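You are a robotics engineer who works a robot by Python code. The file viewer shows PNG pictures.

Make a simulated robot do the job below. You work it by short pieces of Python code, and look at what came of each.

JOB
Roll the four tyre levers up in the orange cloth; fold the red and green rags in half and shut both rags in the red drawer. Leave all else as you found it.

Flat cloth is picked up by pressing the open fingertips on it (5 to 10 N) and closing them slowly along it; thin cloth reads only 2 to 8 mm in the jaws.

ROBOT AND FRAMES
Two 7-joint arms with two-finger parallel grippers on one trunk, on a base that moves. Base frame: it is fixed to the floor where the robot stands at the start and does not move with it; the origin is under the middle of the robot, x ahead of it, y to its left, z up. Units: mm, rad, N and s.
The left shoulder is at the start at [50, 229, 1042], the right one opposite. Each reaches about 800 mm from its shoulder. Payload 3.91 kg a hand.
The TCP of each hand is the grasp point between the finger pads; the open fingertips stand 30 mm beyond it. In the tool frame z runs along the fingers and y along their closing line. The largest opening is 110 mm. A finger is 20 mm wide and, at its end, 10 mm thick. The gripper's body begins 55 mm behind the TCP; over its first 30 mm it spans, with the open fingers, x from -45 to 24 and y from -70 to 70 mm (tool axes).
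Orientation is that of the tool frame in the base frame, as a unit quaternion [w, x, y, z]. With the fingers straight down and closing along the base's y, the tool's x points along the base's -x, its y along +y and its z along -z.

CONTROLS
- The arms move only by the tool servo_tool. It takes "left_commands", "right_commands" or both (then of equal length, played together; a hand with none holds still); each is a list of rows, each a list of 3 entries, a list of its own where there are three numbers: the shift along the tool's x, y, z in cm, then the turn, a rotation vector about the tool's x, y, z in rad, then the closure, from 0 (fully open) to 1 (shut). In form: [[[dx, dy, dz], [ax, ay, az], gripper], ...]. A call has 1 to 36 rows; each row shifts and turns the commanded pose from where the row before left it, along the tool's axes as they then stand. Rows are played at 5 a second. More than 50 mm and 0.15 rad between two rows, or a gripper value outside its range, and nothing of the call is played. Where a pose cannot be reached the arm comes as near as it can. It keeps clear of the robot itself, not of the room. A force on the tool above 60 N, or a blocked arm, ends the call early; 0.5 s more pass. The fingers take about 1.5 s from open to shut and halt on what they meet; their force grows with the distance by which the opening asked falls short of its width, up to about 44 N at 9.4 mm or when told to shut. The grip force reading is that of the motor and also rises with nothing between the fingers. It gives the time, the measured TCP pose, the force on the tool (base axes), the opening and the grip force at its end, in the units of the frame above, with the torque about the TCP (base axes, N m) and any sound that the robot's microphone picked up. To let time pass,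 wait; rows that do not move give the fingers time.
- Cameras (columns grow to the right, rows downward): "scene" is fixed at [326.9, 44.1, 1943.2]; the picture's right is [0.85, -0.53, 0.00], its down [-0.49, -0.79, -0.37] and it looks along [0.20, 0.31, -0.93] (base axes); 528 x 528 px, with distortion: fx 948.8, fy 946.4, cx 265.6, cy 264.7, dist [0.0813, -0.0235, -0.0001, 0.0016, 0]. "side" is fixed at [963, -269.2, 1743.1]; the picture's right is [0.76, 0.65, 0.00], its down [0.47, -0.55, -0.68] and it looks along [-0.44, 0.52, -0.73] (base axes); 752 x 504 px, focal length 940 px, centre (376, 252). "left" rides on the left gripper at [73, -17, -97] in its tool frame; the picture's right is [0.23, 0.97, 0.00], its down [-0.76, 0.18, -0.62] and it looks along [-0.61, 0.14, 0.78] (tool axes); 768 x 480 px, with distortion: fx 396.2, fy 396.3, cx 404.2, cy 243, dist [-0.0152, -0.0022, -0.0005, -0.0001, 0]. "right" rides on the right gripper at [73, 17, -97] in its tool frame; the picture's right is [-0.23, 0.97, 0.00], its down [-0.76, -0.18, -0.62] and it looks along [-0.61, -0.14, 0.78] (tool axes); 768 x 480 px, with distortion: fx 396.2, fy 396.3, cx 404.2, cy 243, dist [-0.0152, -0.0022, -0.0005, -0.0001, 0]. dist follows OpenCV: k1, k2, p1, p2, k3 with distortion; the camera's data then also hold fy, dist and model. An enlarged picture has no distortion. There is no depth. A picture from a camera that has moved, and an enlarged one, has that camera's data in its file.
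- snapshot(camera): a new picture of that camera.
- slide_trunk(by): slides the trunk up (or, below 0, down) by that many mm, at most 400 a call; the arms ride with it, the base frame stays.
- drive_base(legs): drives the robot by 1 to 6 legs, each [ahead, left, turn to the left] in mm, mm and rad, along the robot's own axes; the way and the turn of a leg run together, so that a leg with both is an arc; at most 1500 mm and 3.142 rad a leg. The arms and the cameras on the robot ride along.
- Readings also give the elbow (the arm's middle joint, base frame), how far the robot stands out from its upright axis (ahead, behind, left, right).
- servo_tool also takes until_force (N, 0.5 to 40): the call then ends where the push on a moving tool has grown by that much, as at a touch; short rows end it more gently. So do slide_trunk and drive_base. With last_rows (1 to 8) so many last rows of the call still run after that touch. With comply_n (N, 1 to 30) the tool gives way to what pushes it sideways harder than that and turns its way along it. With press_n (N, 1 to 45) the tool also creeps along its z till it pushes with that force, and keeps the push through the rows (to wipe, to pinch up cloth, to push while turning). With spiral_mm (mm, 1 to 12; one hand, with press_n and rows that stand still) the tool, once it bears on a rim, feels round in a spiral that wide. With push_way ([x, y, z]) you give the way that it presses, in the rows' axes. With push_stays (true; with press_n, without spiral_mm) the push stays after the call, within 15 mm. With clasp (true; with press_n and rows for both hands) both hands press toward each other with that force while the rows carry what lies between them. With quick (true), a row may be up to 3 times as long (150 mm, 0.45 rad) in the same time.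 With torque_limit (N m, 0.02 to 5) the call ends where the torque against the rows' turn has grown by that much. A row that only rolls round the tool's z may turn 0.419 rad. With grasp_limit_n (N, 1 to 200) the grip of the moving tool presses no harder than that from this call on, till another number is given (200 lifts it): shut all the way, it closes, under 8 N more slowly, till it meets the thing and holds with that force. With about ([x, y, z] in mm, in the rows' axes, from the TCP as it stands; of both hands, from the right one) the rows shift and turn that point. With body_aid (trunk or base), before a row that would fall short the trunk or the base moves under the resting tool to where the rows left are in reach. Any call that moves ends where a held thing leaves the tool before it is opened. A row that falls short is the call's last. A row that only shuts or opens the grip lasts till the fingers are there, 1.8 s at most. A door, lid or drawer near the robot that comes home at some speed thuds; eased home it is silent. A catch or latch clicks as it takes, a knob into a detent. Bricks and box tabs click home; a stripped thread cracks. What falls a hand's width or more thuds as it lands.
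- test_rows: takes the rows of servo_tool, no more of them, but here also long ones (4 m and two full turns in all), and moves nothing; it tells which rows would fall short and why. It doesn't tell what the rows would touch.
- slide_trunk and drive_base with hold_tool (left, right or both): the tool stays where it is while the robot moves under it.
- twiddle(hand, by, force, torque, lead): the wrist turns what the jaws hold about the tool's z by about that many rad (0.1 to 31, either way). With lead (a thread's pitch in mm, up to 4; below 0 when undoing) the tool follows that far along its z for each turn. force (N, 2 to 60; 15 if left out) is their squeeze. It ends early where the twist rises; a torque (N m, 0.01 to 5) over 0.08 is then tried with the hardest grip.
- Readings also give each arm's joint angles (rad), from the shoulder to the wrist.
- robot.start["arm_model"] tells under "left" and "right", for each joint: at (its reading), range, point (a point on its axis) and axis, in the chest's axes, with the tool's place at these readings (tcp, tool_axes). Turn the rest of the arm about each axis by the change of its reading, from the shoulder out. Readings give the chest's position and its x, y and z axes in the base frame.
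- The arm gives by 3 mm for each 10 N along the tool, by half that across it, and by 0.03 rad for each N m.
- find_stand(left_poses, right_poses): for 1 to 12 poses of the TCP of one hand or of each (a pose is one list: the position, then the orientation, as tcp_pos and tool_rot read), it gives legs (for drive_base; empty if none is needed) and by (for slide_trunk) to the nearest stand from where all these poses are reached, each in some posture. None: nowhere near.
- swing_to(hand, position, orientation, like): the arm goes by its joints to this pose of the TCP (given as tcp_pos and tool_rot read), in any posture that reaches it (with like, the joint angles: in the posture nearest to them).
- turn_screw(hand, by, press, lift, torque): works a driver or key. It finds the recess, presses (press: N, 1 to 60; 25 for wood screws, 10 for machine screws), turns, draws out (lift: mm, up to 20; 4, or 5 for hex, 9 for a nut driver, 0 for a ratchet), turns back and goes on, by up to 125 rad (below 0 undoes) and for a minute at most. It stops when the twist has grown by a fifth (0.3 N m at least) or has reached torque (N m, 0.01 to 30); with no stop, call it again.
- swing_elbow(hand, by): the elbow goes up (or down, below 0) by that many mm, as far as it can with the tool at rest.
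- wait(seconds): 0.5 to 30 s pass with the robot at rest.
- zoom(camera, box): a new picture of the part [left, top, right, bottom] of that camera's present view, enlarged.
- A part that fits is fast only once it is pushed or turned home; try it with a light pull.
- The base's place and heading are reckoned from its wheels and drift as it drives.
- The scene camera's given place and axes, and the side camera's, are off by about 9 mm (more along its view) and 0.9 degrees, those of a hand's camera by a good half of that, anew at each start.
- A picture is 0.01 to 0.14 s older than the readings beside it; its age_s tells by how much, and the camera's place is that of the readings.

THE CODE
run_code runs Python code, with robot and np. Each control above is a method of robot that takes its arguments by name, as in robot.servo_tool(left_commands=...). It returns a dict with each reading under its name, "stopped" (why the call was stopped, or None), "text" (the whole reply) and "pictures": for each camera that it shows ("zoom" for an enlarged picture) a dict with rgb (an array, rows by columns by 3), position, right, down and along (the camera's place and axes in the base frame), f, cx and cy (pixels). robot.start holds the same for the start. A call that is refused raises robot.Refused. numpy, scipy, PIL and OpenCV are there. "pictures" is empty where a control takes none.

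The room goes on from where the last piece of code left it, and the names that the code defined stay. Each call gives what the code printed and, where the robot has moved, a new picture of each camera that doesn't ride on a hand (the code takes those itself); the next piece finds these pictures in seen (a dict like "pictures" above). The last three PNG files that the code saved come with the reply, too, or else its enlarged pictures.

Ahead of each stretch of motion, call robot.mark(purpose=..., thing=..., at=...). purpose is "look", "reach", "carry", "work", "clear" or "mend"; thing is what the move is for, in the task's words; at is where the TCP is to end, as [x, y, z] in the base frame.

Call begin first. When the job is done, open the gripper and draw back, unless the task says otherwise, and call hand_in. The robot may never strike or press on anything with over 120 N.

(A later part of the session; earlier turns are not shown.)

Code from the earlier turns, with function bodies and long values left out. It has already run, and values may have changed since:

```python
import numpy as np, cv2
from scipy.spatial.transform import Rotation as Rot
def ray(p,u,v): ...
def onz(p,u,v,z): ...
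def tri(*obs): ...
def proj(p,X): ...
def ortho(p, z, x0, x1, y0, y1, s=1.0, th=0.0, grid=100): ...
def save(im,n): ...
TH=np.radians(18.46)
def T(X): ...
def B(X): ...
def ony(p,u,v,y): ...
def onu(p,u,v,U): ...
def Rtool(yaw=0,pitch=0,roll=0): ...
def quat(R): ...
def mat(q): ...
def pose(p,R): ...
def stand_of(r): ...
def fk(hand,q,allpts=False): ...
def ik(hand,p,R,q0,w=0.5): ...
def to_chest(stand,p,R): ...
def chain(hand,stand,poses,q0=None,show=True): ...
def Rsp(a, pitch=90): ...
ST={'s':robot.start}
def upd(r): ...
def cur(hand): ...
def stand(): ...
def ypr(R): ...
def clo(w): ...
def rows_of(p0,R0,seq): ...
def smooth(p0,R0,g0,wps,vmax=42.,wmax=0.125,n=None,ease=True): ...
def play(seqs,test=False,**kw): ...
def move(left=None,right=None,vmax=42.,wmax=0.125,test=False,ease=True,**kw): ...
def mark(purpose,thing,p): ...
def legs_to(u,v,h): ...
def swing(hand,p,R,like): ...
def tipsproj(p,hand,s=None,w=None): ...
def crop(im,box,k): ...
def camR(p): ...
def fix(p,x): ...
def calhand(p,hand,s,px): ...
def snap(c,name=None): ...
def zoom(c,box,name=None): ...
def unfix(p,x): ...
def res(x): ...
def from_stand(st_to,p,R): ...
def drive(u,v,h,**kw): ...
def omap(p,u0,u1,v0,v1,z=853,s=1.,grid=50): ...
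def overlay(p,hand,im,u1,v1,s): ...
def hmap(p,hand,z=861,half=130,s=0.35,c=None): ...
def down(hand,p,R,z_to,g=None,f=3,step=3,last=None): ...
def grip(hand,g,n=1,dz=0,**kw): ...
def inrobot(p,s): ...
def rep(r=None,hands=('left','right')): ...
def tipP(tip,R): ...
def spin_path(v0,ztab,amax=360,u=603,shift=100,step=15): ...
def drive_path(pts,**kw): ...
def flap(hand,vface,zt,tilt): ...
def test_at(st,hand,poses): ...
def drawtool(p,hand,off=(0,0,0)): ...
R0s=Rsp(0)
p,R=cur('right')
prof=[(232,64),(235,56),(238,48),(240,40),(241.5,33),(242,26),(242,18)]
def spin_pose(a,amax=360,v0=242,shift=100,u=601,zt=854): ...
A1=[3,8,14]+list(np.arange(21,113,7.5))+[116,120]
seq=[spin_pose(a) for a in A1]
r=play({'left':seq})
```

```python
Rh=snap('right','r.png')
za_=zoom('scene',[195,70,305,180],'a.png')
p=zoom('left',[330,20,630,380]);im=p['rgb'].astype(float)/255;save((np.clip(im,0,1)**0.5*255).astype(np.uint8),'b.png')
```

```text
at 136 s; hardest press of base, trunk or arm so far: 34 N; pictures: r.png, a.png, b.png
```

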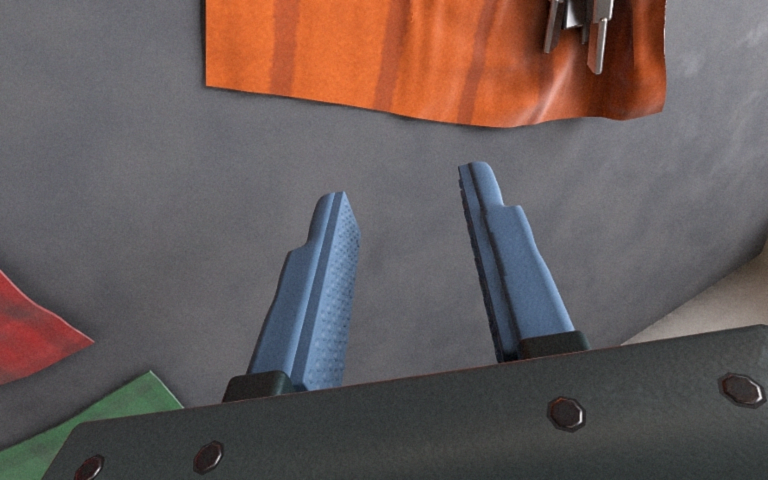

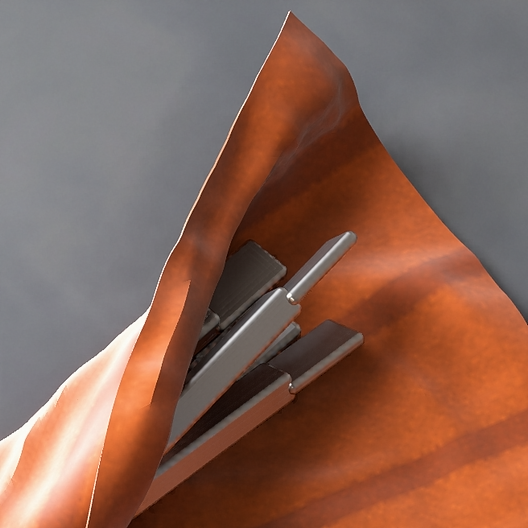

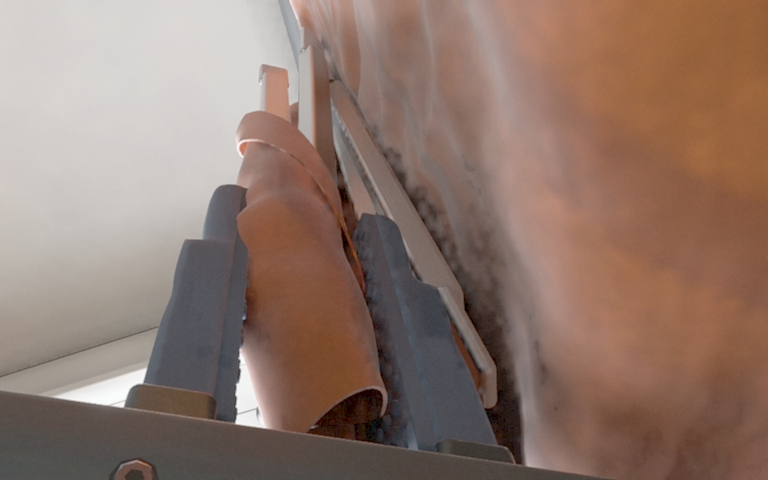

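```python
Sx=zoom('scene',[60,30,400,370]);Dx=zoom('side',[380,130,680,370])
save(omap(Sx,500,920,80,500,853,0.5),'a.png')
save(omap(Dx,500,920,80,500,853,0.5),'b.png')
for nm,a,b in [('B end',(349,238),(597,68)),('right end',(357,338),(548,50))]:
    X=tri((za_,*a),(Rh,*b));print(nm,T(X[0]),X[1])
print([T(onz(za_,u,v,858)) for u,v in [(346,328),(282,376),(150,490),(268,255),(290,332)]])
print('loose near end',T(onz(p,490,400,862)),T(onz(p,455,305,862)),T(onz(p,335,85,858)))
```

```text
B end [798.7 309.4 877.8] [0.3, 0.3]
right end [787.8 297.1 852.6] [0.3, 0.3]
[array([786.3, 299.5, 858. ]), array([764.2, 303.4, 858. ]), array([715.9, 308.4, 858. ]), array([789.9, 329.8, 858. ]), array([775.7, 310.2, 858. ])]
loose near end [571.4 318.8 862. ] [586.5 306.  862. ] [736.  301.3 858. ]
at 136 s; hardest press of base, trunk or arm so far: 34 N; pictures: a.png, b.png
```

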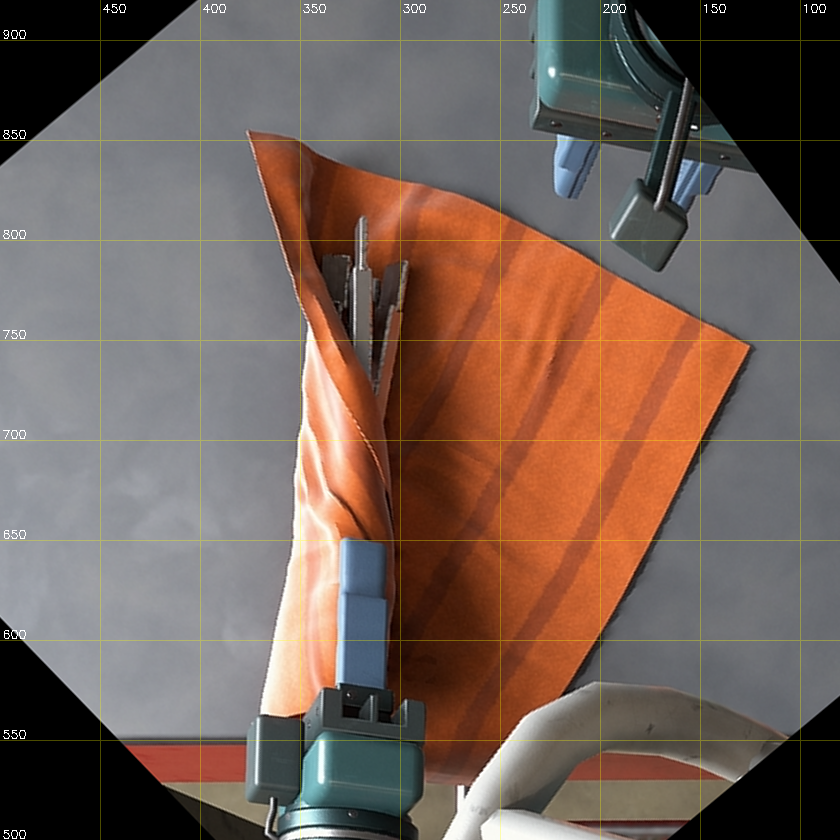

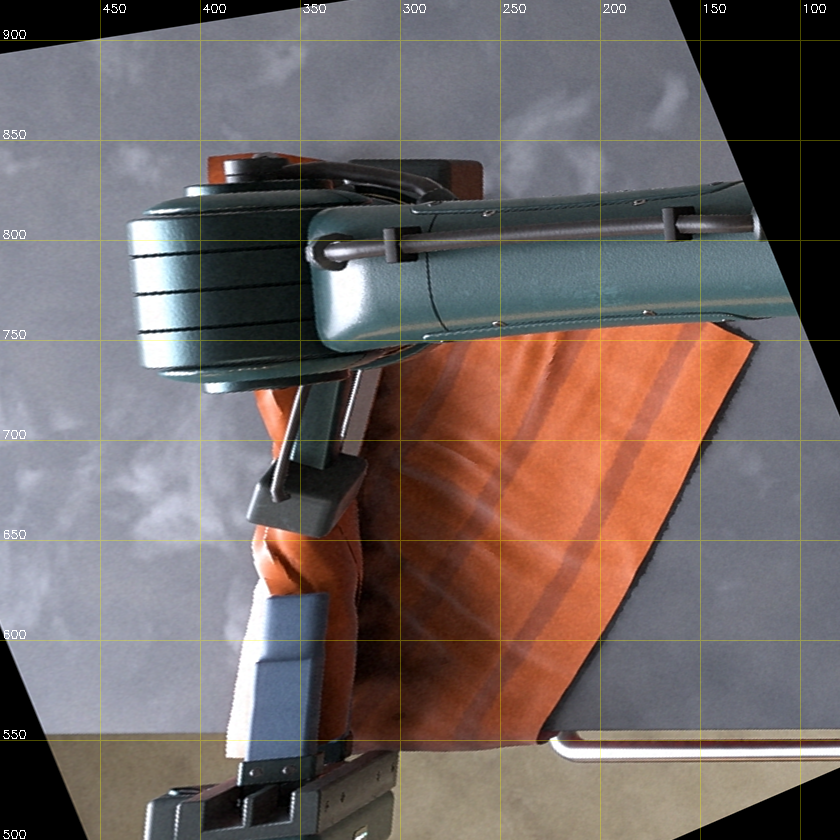

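```python
def sp2(a,v,h,pitch,u=600): 
    R=Rsp(a,90-pitch);return tipP([u+30,v,854+h],R),R,1
wp=[sp2(112,308,42,1),sp2(90,322,44,0),sp2(60,344,42,0),sp2(30,364,34,0),sp2(8,376,23,0),sp2(0,380,15,0)]
seq=smooth(*cur('left'),1,wp,vmax=20,wmax=0.125)
r=play({'left':seq},test=True)
assert 'every row' in r['text']
mark('mend','orange cloth with the tyre levers',wp[-1][0])
r=play({'left':seq});rep(r,['left'])
Lh=snap('left','l.png')
Sx=zoom('scene',[60,30,400,370]);Dx=zoom('side',[380,110,680,350],'b.png')
save(omap(Sx,500,920,80,500,853,0.5),'a.png')
```

```text
every row is in reach
t 140.3 stopped None stand [ 293.8  -51.1   42.7 1161.5]
  left [599.6 380.  868.7] ypr [171.  -89.8  -9.4] F [1.1 0.3 1.3] w 16.4 g 44.0 q [ 29.  45. -64.  96.  66.  17. 163.] el [125. 386. 965.]
at 140 s; hardest press of base, trunk or arm so far: 34 N; pictures: scene, side, l.png, b.png, a.png
```

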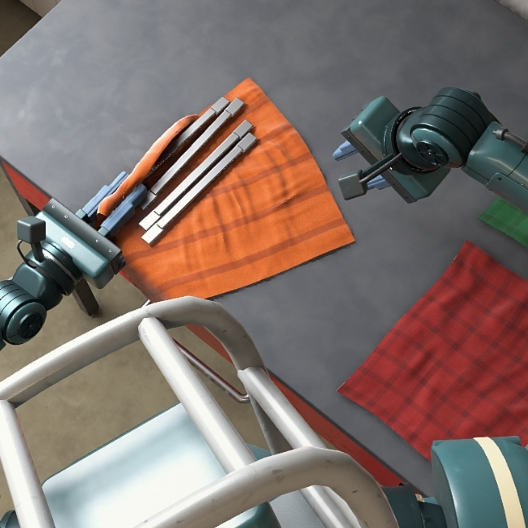

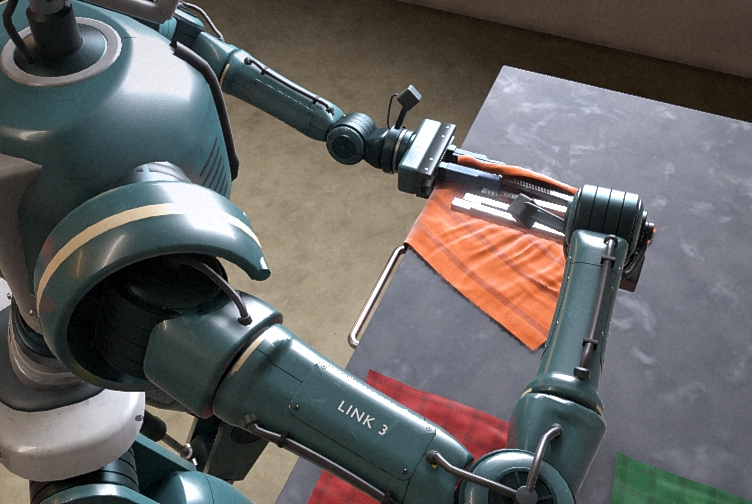

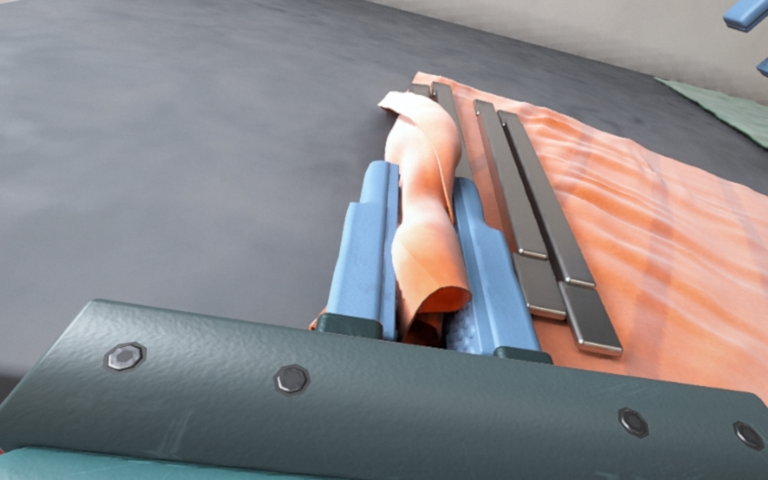

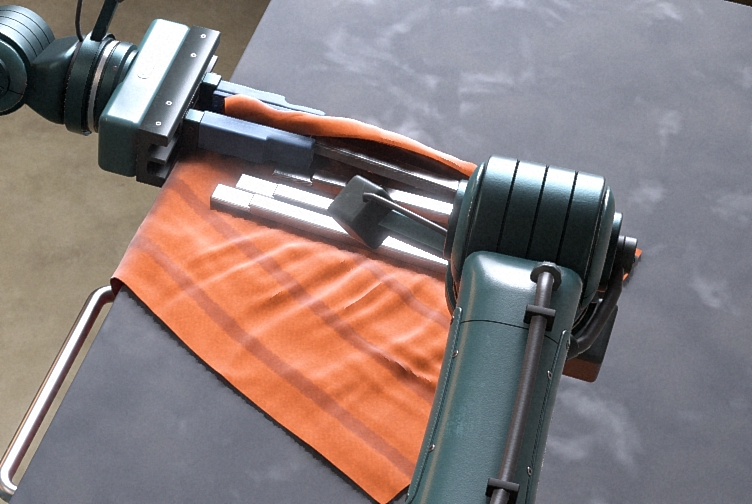

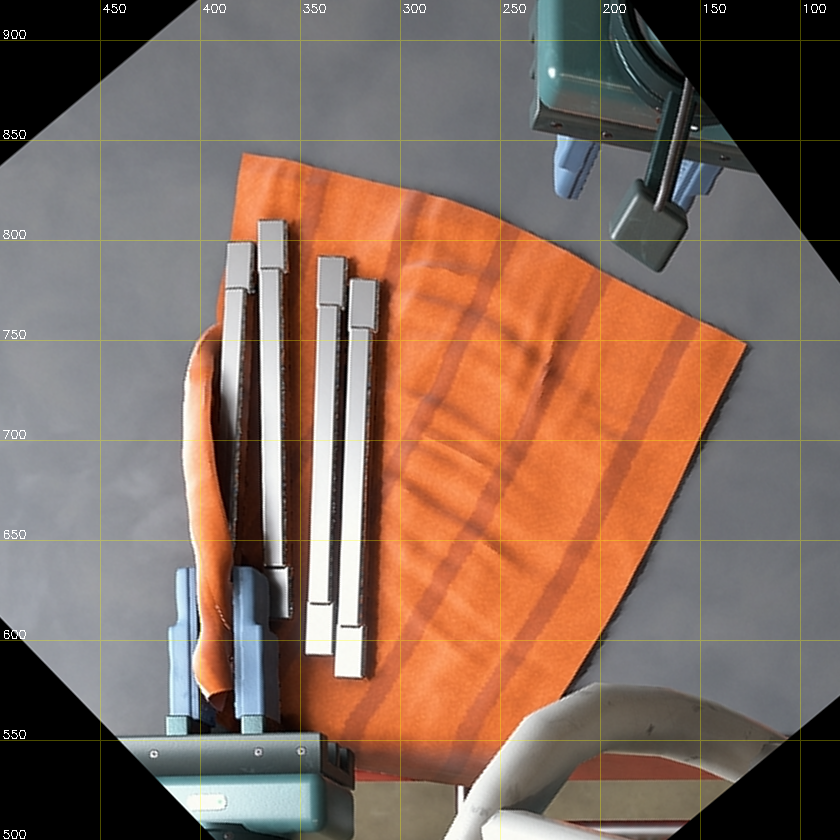

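```python
mark('mend','orange cloth',[600,470,877])
r=play({'left':[([599.6,382,870],R0s,clo(24)),([599.6,385,874],R0s,clo(32)),([599.6,388,877],R0s,clo(38)),([599.6,388,877],R0s,clo(38))]});rep(r,['left'])
Lh0=snap('left','a.png')
seq=smooth(*cur('left'),clo(38),[([602,440,877],R0s,clo(38)),([603,485,873],R0s,clo(38)),([598,500,890],R0s,clo(38))],vmax=14)
r=play({'left':seq},test=True)
assert 'every row' in r['text']
r=play({'left':seq});rep(r,['left'])
Lh=snap('left','l.png')
Sx=zoom('scene',[20,20,380,380])
save(omap(Sx,500,920,100,540,853,0.5),'b.png')
```

```text
t 141.3 stopped None stand [ 293.9  -50.9   42.7 1161.5]
  left [600.1 387.6 876.5] ypr [-152.4  -89.6   27.6] F [ 0.9 -0.3  0.1] w 37.8 g 0.0 q [ 32.  47. -65.  96.  65.  16. 166.] el [125. 394. 974.]
left hand would fall short: row 6, 7, 8, 9, 10 (row 6: joint 7 at its end (1 is at the shoulder); short by 12.0 mm and 0.0 rad; another posture of the arm reaches the last pose; with body_aid the robot looks for a place from which the rows are in reach)
Traceback (most recent call last):
  File "code56", line 7, in <module>
    assert 'every row' in r['text']
           ^^^^^^^^^^^^^^^^^^^^^^^^
AssertionError
at 141 s; hardest press of base, trunk or arm so far: 34 N; pictures: scene, side, a.png
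```

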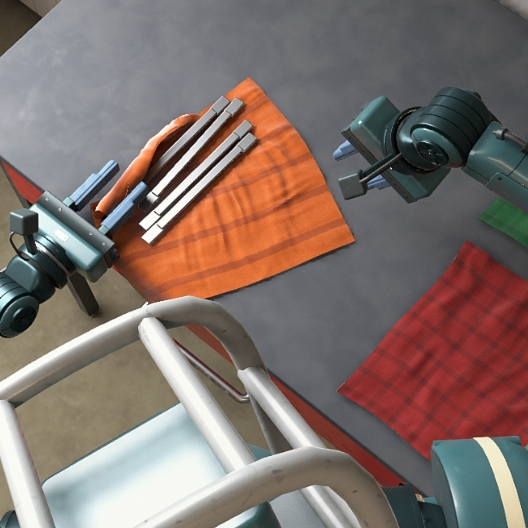

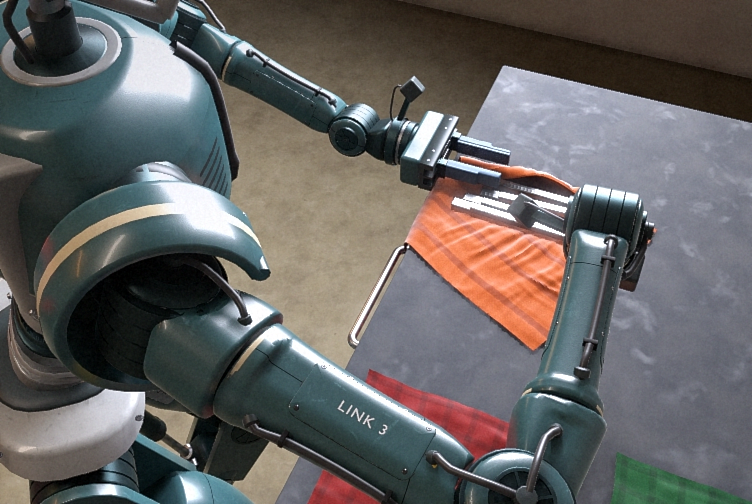

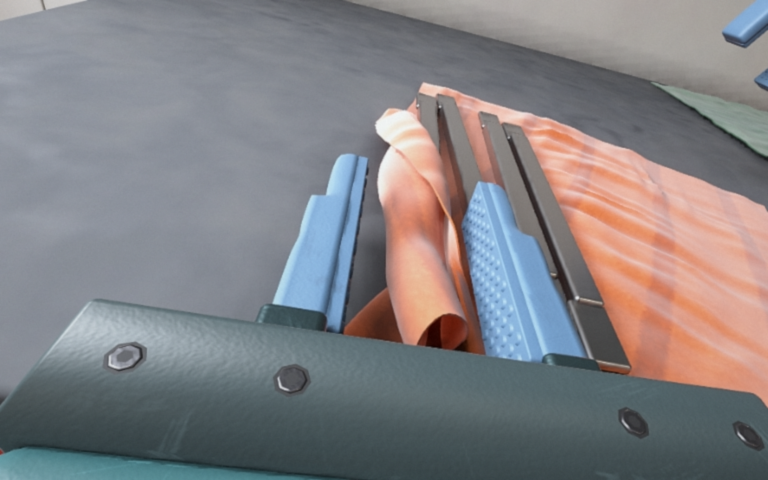

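```python
seq=smooth(*cur('left'),clo(38),[([601,402,881],Rsp(8),clo(38)),([602,440,884],Rsp(16),clo(38)),([602,485,882],Rsp(22),clo(38)),([598,505,898],Rsp(30),clo(38))],vmax=14)
r=play({'left':seq},test=True)
assert 'every row' in r['text']
mark('mend','orange cloth',seq[-1][0])
r=play({'left':seq});rep(r,['left'])
Lh=snap('left','l.png')
Sx=zoom('scene',[20,20,380,380])
save(omap(Sx,500,920,100,540,853,0.5),'b.png')
Dx=zoom('side',[400,90,680,280],'a.png')
```

```text
every row is in reach
t 144.1 stopped None stand [ 293.9  -51.    42.7 1161.4]
  left [598.2 505.1 898.4] ypr [ 89.7 -59.8 -90.1] F [ 0.9 -0.3 -0.1] w 37.8 g 0.1 q [ 55.  50. -86.  78.  48.  29. 171.] el [ 152.  436. 1040.]
at 144 s; hardest press of base, trunk or arm so far: 34 N; pictures: scene, side, l.png, b.png, a.png
```

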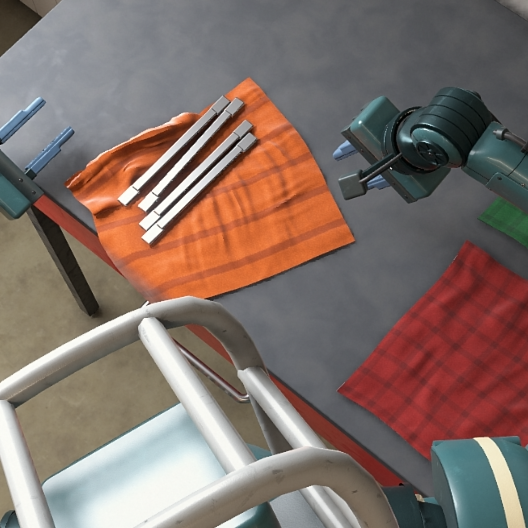

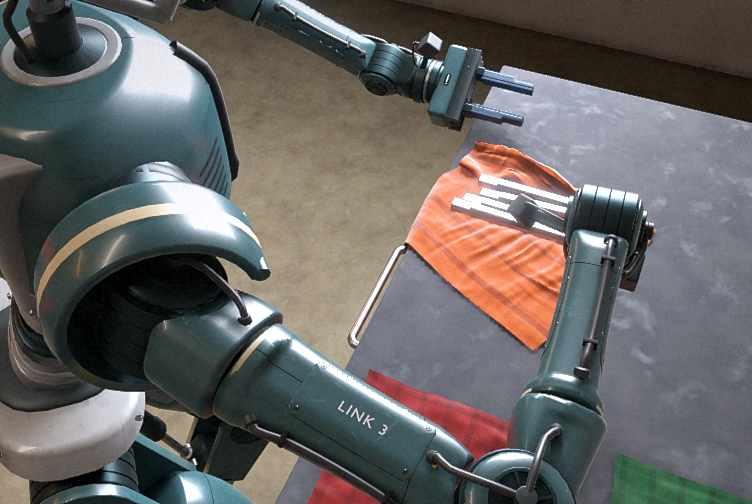

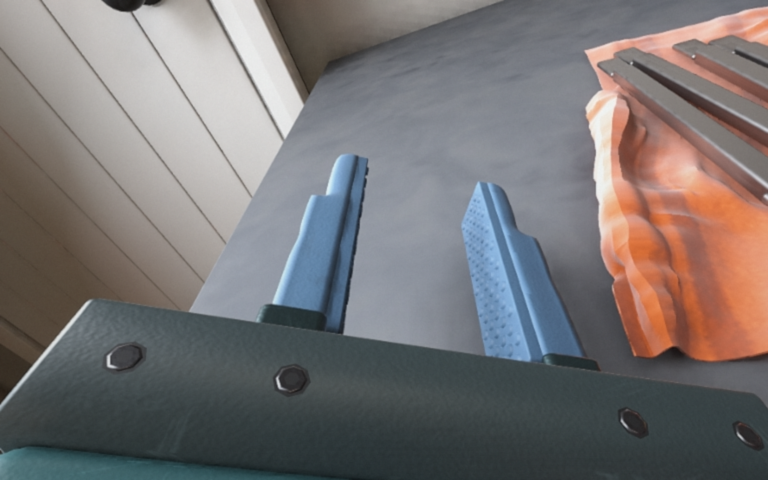

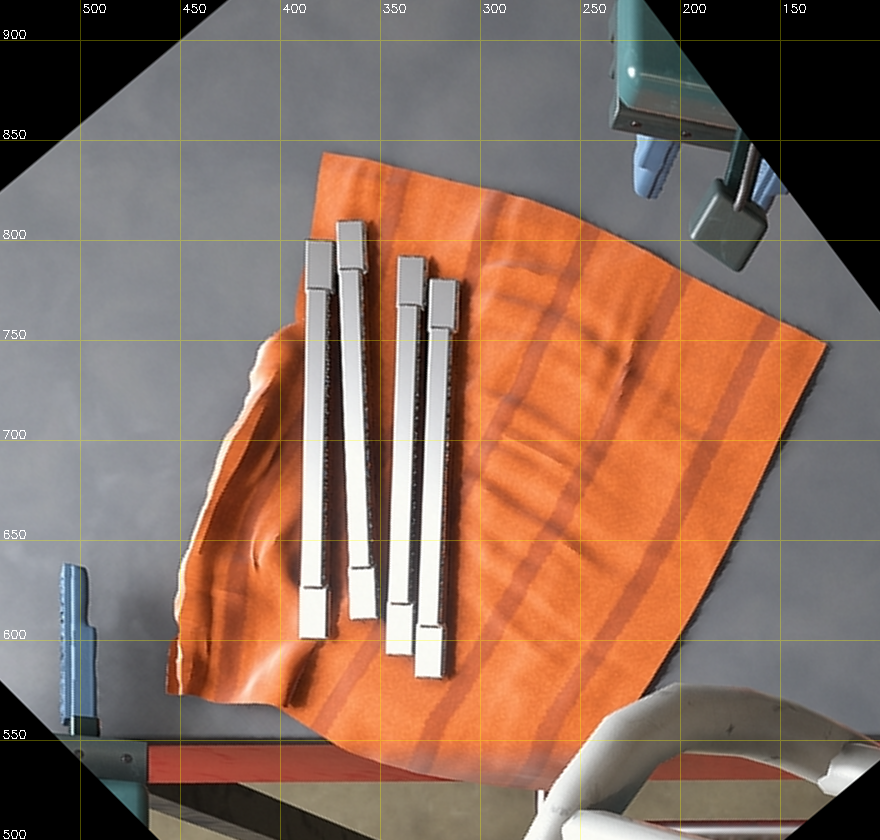

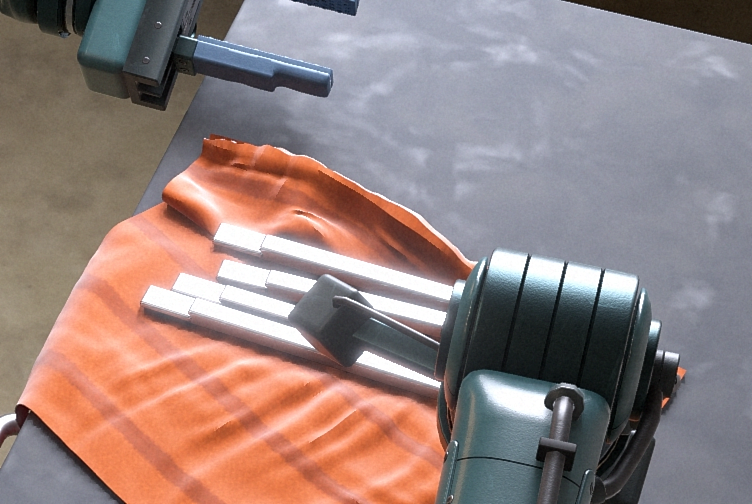

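```python
wl=[([585,500,945],Rsp(65,72),clo(45)),([575,490,975],Rsp(120,35),clo(45)),([590,480,975],Rsp(180,0),clo(45))]
wr=[([720,165,955],Rtool(30,0,10),clo(90)),([655,192,930],Rtool(58),0),([647,196,906],Rtool(62),0)]
r=move(left=wl,right=wr,wmax=0.135,test=True)
assert 'every row' in r['text']
mark('mend','orange cloth',[647,196,886])
r=move(left=wl,right=wr,wmax=0.135);rep(r)
Rh=snap('right','r.png')
save(hmap(Rh,'right',855,150,0.4),'a.png')
```

```text
left hand would fall short: row 11, 12, 13, 14, 15, 17 (row 11: joint 3, 7 at its end (1 is at the shoulder); short by 5.0 mm and 0.105 rad; another posture of the arm reaches the last pose; with body_aid the robot looks for a place from which the rows are in reach)
Traceback (most recent call last):
  File "code58", line 5, in <module>
    assert 'every row' in r['text']
           ^^^^^^^^^^^^^^^^^^^^^^^^
AssertionError
at 144 s; hardest press of base, trunk or arm so far: 34 N; pictures: scene, side
```

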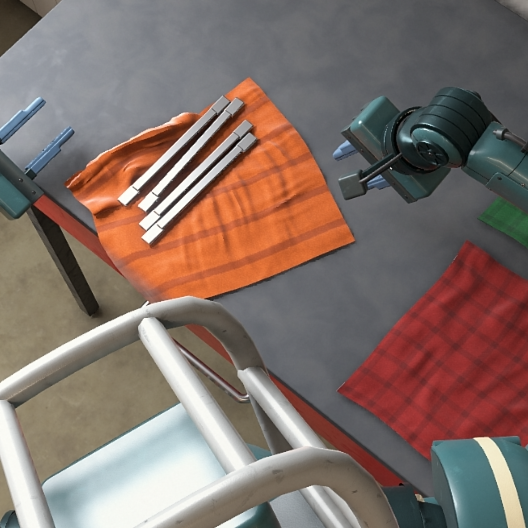

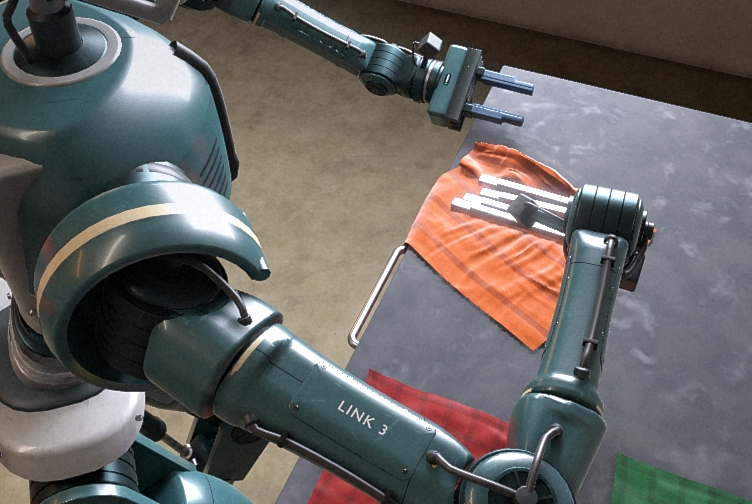

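```python
wl=[([590,495,935],Rsp(50,88),clo(45)),([585,470,975],Rsp(85,84),clo(45))]
r=move(left=wl,right=wr,wmax=0.135,test=True)
assert 'every row' in r['text']
mark('mend','orange cloth',[647,196,886])
r=move(left=wl,right=wr,wmax=0.135);rep(r)
q0=np.array(ST['s']['left_joint angles'])
q=chain('left',stand(),[('down',[560,470,975],Rtool(15))],np.radians([80,35,-85,80,80,-90,20]))[0]
u_,v_,h_,z_=stand();Rh_=Rot.from_euler('z',h_,degrees=True).as_matrix()
print([(Rh_@fk('left',q0+(q-q0)*s)[0]+[u_,v_,z_]).round().tolist() for s in (0,.25,.5,.75,1)])
Rh=snap('right','r.png')
save(hmap(Rh,'right',855,150,0.4),'a.png')
```

```text
every row is in reach
t 146.7 stopped None stand [ 293.9  -50.9   42.7 1162.3]
  left [585.4 470.1 975.9] ypr [ 90.7  -5.2 -83.8] F [1.  0.3 0.2] w 44.8 g 0.1 q [ 51.  59. -70. 100.  35.   5. 128.] el [ 104.  435. 1057.]
  right [646.6 196.6 905.9] ypr [62.1 -0.2 -0.3] F [-0.1  0.   0.9] w 107.9 g 0.1 q [ 77.  25. -86. 100.  78. -91.  56.] el [ 769.  -77. 1097.]
down     err   0.0 [ 85.  35. -82.  78.  85. -95.  15.] elbow [ 261.  449. 1142.]
[[584.0, 471.0, 976.0], [609.0, 514.0, 948.0], [611.0, 522.0, 930.0], [593.0, 504.0, 936.0], [560.0, 470.0, 975.0]]
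at 147 s; hardest press of base, trunk or arm so far: 34 N; pictures: scene, side, r.png, a.png
```

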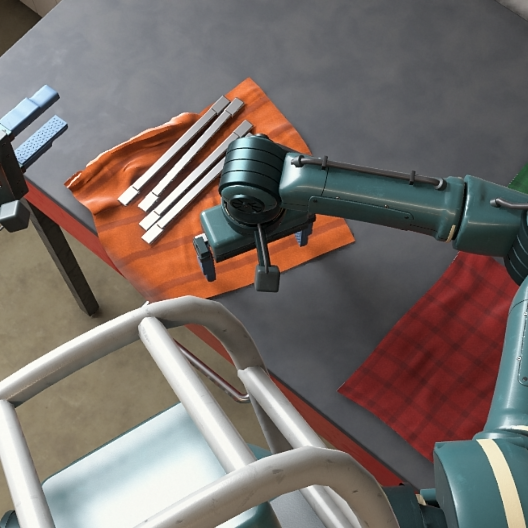

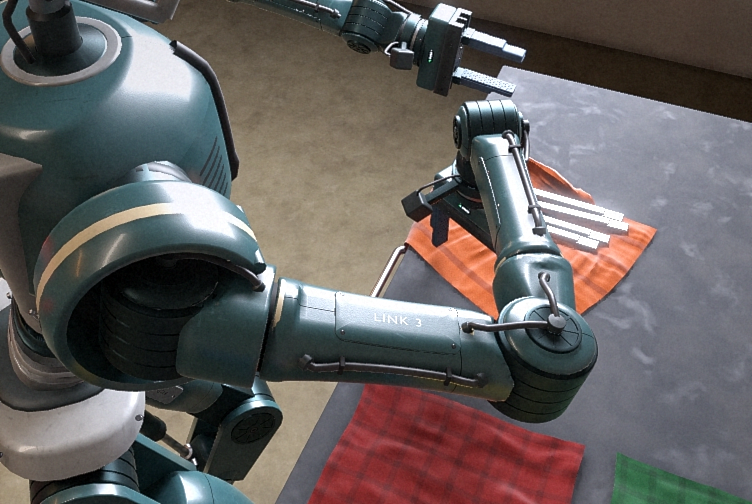

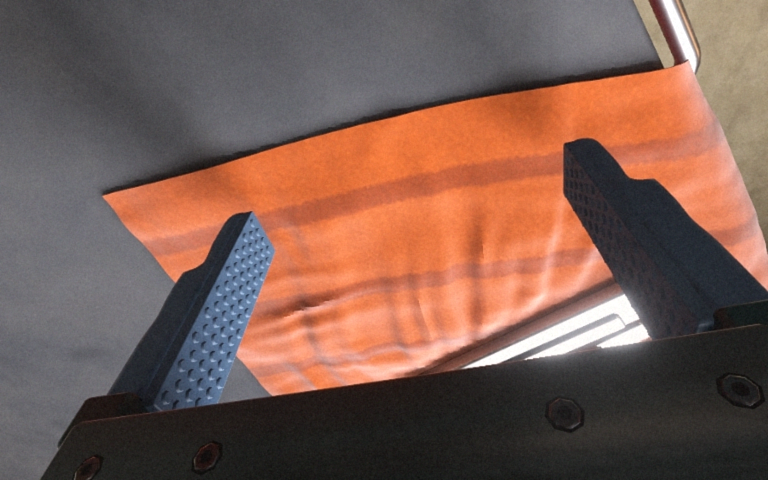

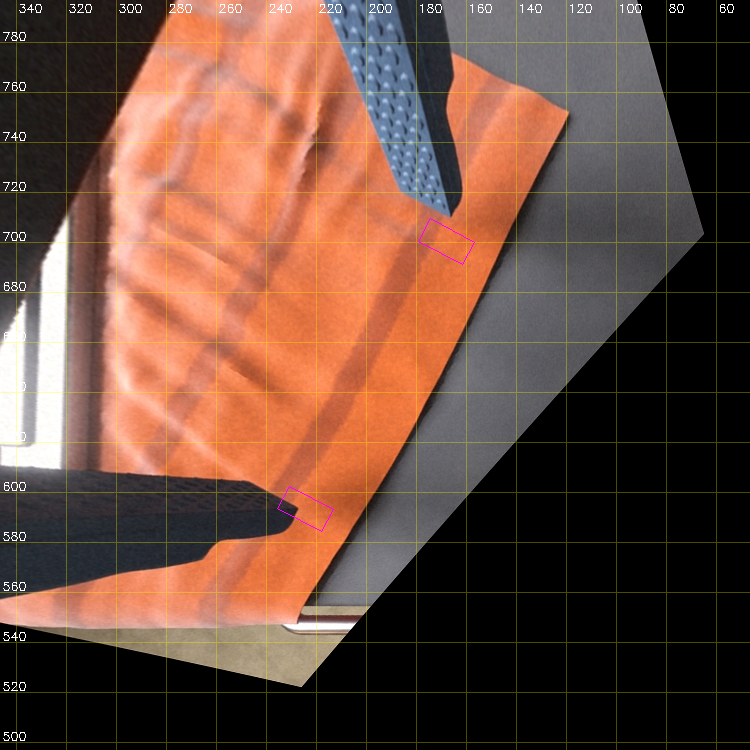

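```python
mark('mend','tyre levers',[560,470,985])
q=chain('left',stand(),[('down',[560,470,985],Rtool(15))],q)[0]
r=swing('left',[560,470,985],Rtool(15),q);rep(r,['left'])
mark('mend','orange cloth',[748,118,885])
r=move(right=[([646.6,197,890],Rtool(62),0)],vmax=10)
p0=np.array([646.6,197,890.]);p1=np.array([748,118,890.])
ts=np.linspace(0,1,17)[1:];ss=3*ts**2-2*ts**3
seq=[(p0,Rtool(62),0)]*3+[(p0+(p1-p0)*s,Rtool(62+28*(1-(1-s)**1.25)),0) for s in ss]
r=play({'right':seq},press_n=8);rep(r,['right'])
Sx=zoom('scene',[60,20,460,420])
save(omap(Sx,520,940,40,480,853,0.5),'a.png')
Rh=snap('right','r.png')
```

```text
down     err   0.0 [ 86.  35. -81.  78.  85. -96.  15.] elbow [ 261.  450. 1147.]
t 149.8 stopped None stand [ 294.   -50.9   42.7 1161.8]
  left [560.  470.  984.8] ypr [14.9 -0.3  0.1] F [ 0.1  0.7 -0.4] w 44.8 g 0.1 q [ 84.  35. -78.  78.  84. -98.  15.] el [ 263.  449. 1139.]
t 155.2 stopped None stand [ 293.2  -50.8   42.7 1161.9]
  right [746.9 119.7 885.1] ypr [89.5  0.3 -0.1] F [-1.7  3.4  7.8] w 107.9 g 0.1 q [ 75.  44. -87. 103.  78. -85.  12.] el [ 791. -177. 1102.]
at 155 s; hardest press of base, trunk or arm so far: 34 N; pictures: scene, side, a.png, r.png
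```

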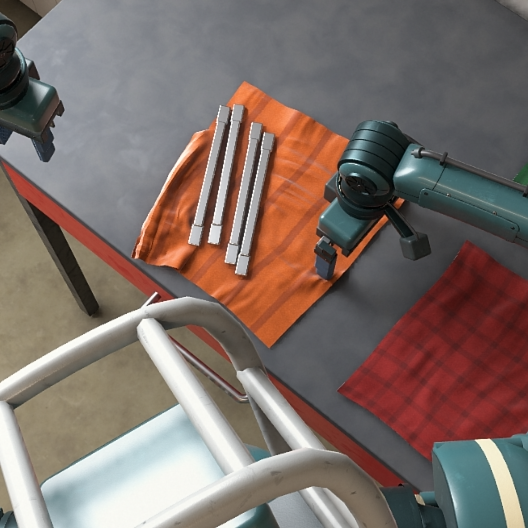

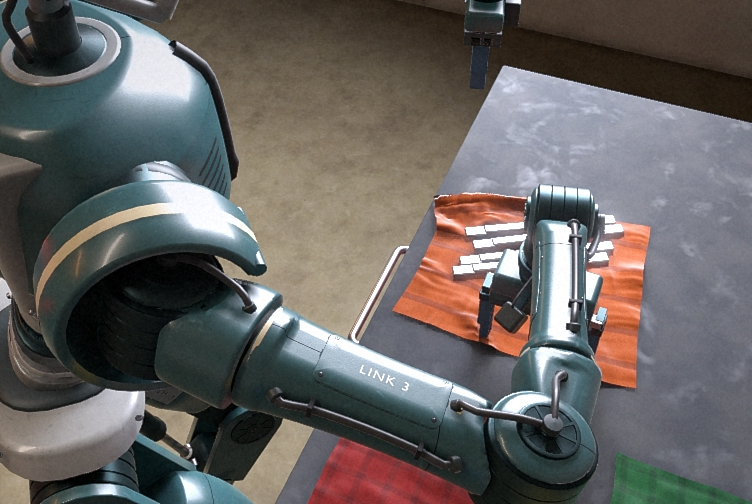

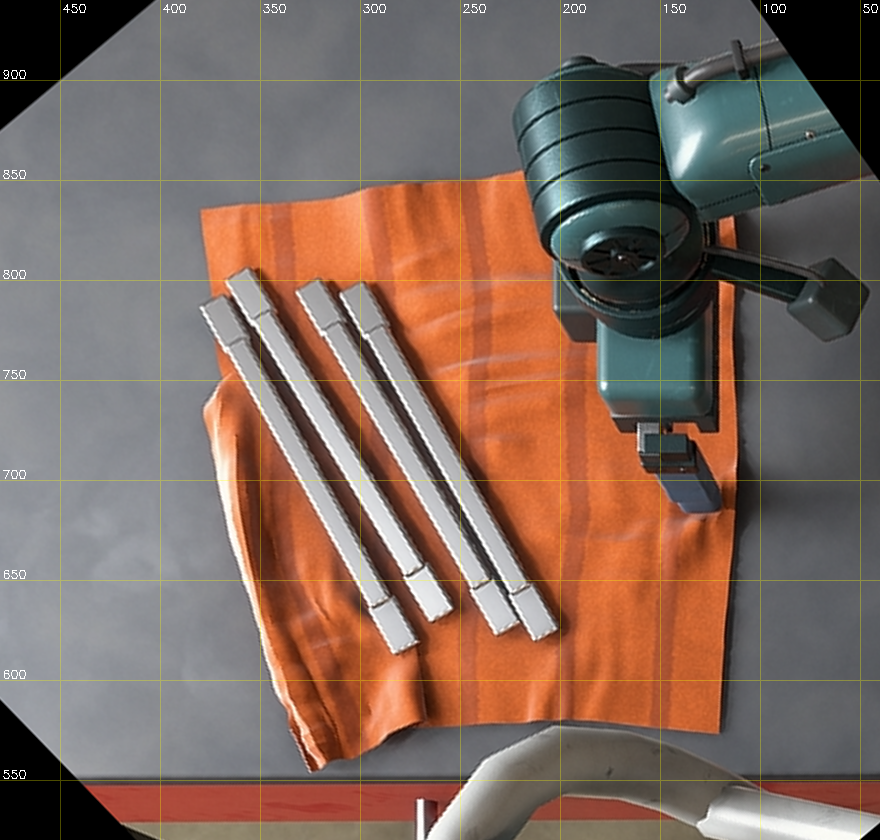

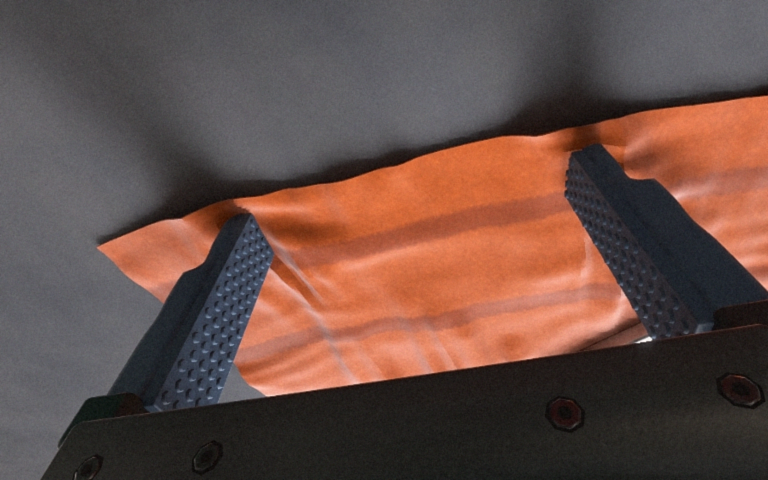

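```python
p,R=cur('right')
mark('mend','tyre levers',[748,279,886])
r=move(right=[(p+[0,2,26],R,0),([748,200,935],Rtool(62),clo(70)),([748,268,925],Rtool(33),clo(34)),([748,279,908],Rtool(28.7),clo(30))]);rep(r,['right'])
Rh=snap('right','r.png')
def tmap(p,hand,z=861,half=110,s=0.3):
    """top view aligned with the hand's yaw, centred on the fingertips; up = along the fingers' flat, grid 10 mm"""
    P_,R=cur(hand);c=P_+30*R[:,2];yaw=np.radians(ypr(R)[0]);cs,sn=np.cos(yaw),np.sin(yaw)
    a=cs*c[0]+sn*c[1];b=-sn*c[0]+cs*c[1]
    im=ortho(p,z,a-half,a+half,b-half,b+half,s,TH+yaw,0).copy();ov=im.copy();n=im.shape[0]
    for k in range(-int(half//10),int(half//10)+1):
        x=int(round(n/2+k*10/s));col=(255,255,0) if k else (0,255,0)
        if k%2==0: cv2.line(ov,(x,0),(x,n),col,1);cv2.line(ov,(0,x),(n,x),col,1)
    im=cv2.addWeighted(im,.65,ov,.35,0)
    for k in range(-int(half//20),int(half//20)+1):
        x=int(round(n/2+k*20/s));cv2.putText(im,str(-k*20),(x+2,12),0,.4,(255,255,255),1);cv2.putText(im,str(-k*20),(2,x-2),0,.4,(255,255,255),1)
    w=ST['s'][hand+'_width']/2+0.5
    for sg in(-1,1): cv2.rectangle(im,(int(n/2+sg*w/s),int(n/2-10/s)),(int(n/2+sg*(w+10)/s),int(n/2+10/s)),(255,0,255),1)
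    return im
save(tmap(Rh,'right',864),'a.png')
```

```text
t 158.2 stopped None stand [ 293.9  -50.9   42.7 1161.8]
  right [747.7 277.3 903.1] ypr [28.8  0.1 -0.4] F [-0.3 -0.2  0.7] w 29.3 g 0.0 q [ 78.  13. -83.  64.  78. -89.  64.] el [ 743.  -21. 1103.]
at 158 s; hardest press of base, trunk or arm so far: 34 N; pictures: scene, side, r.png, a.png
```

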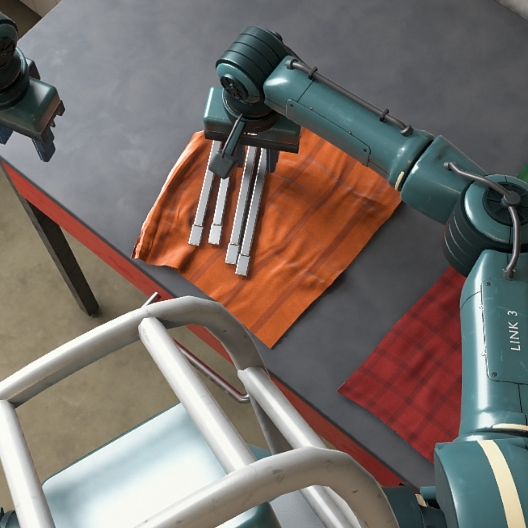

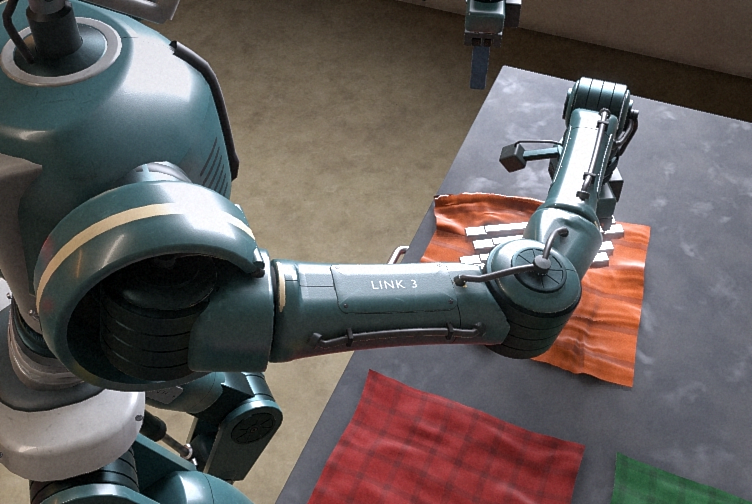

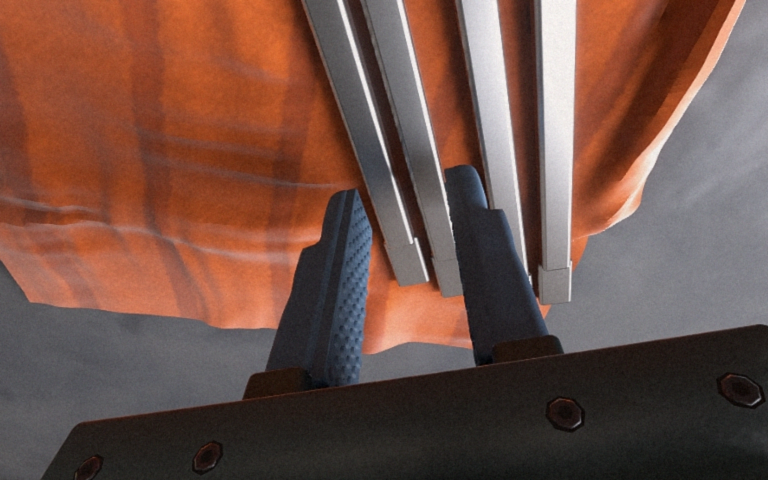

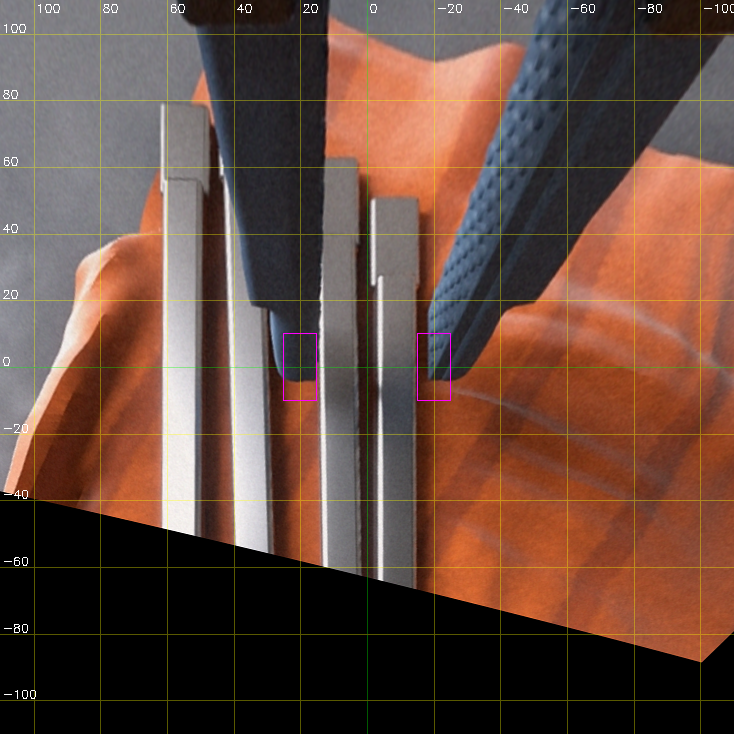

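```python
P_,R=cur('right');e1=np.array([np.cos(np.radians(28.8)),np.sin(np.radians(28.8)),0])
tg=P_-30*e1
r=move(right=[(tg+[0,0,-1],Rtool(28.8),clo(32))],vmax=15);rep(r,['right'])
r=down('right',tg,Rtool(28.8),887.8,step=3,f=2.5);rep(r,['right'])
assert cur('right')[0][2]<890
r=grip('right',1,n=3,grasp_limit_n=30);rep(r,['right'])
Rh=snap('right','r.png')
```

```text
t 159.7 stopped None stand [ 293.9  -50.8   42.7 1161.8]
  right [721.3 262.9 902. ] ypr [28.9  0.1 -0.2] F [-0.3  0.   0.8] w 32.2 g 0.0 q [ 77.  16. -83.  74.  77. -90.  70.] el [ 750.  -36. 1097.]
t 161.1 stopped None stand [ 293.9  -50.9   42.7 1161.8]
  right [721.5 263.  887.7] ypr [28.9  0.1 -0.2] F [-0.4  0.   0.5] w 32.2 g 0.1 q [ 76.  16. -83.  73.  76. -89.  70.] el [ 748.  -36. 1090.]
t 166.6 stopped None stand [ 293.9  -50.9   42.7 1161.8]
  right [721.7 262.7 887.6] ypr [28.9 -0.1  0.4] F [-0.   0.5  0.9] w 26.5 g 28.8 q [ 76.  16. -83.  73.  76. -88.  70.] el [ 749.  -38. 1089.]
at 167 s; hardest press of base, trunk or arm so far: 34 N; pictures: scene, side, r.png
```

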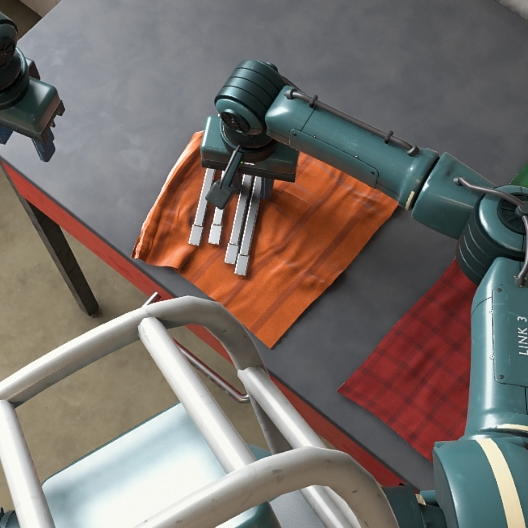

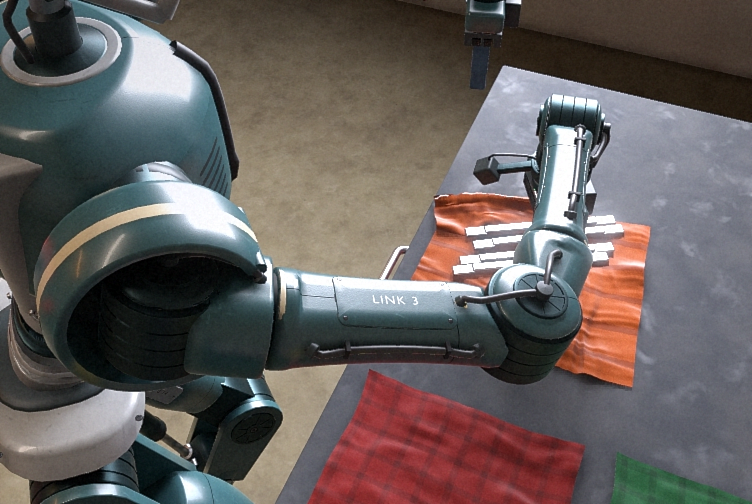

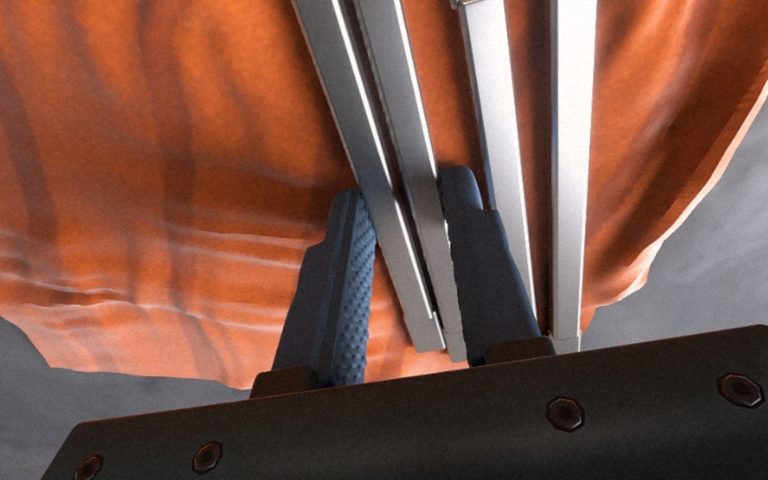

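```python
p,R=cur('right');Rs_=Rtool(-0.5)
mark('mend','tyre levers',[733,201,886])
r=move(right=[(p+[0,-1,20],R,1),([729,225,915],Rtool(12),1),([733,201,899],Rs_,1)],vmax=25,wmax=0.1);rep(r,['right'])
Rh=snap('right','r.png')
save(tmap(Rh,'right',856,half=130,s=0.36),'a.png')
Sx=zoom('scene',[100,60,420,380]);save(omap(Sx,520,900,60,420,853,0.5),'b.png')
```

```text
t 169.8 stopped None stand [ 294.   -50.8   42.7 1162.5]
  right [731.8 201.  898.5] ypr [-0.6  0.1 -0.1] F [-0.3 -0.1 -2.1] w 26.5 g 29.2 q [ 74.  28. -81.  89.  76. -91. 102.] el [ 774.  -96. 1088.]
at 171 s; hardest press of base, trunk or arm so far: 34 N; pictures: scene, side, r.png, a.png, b.png
```

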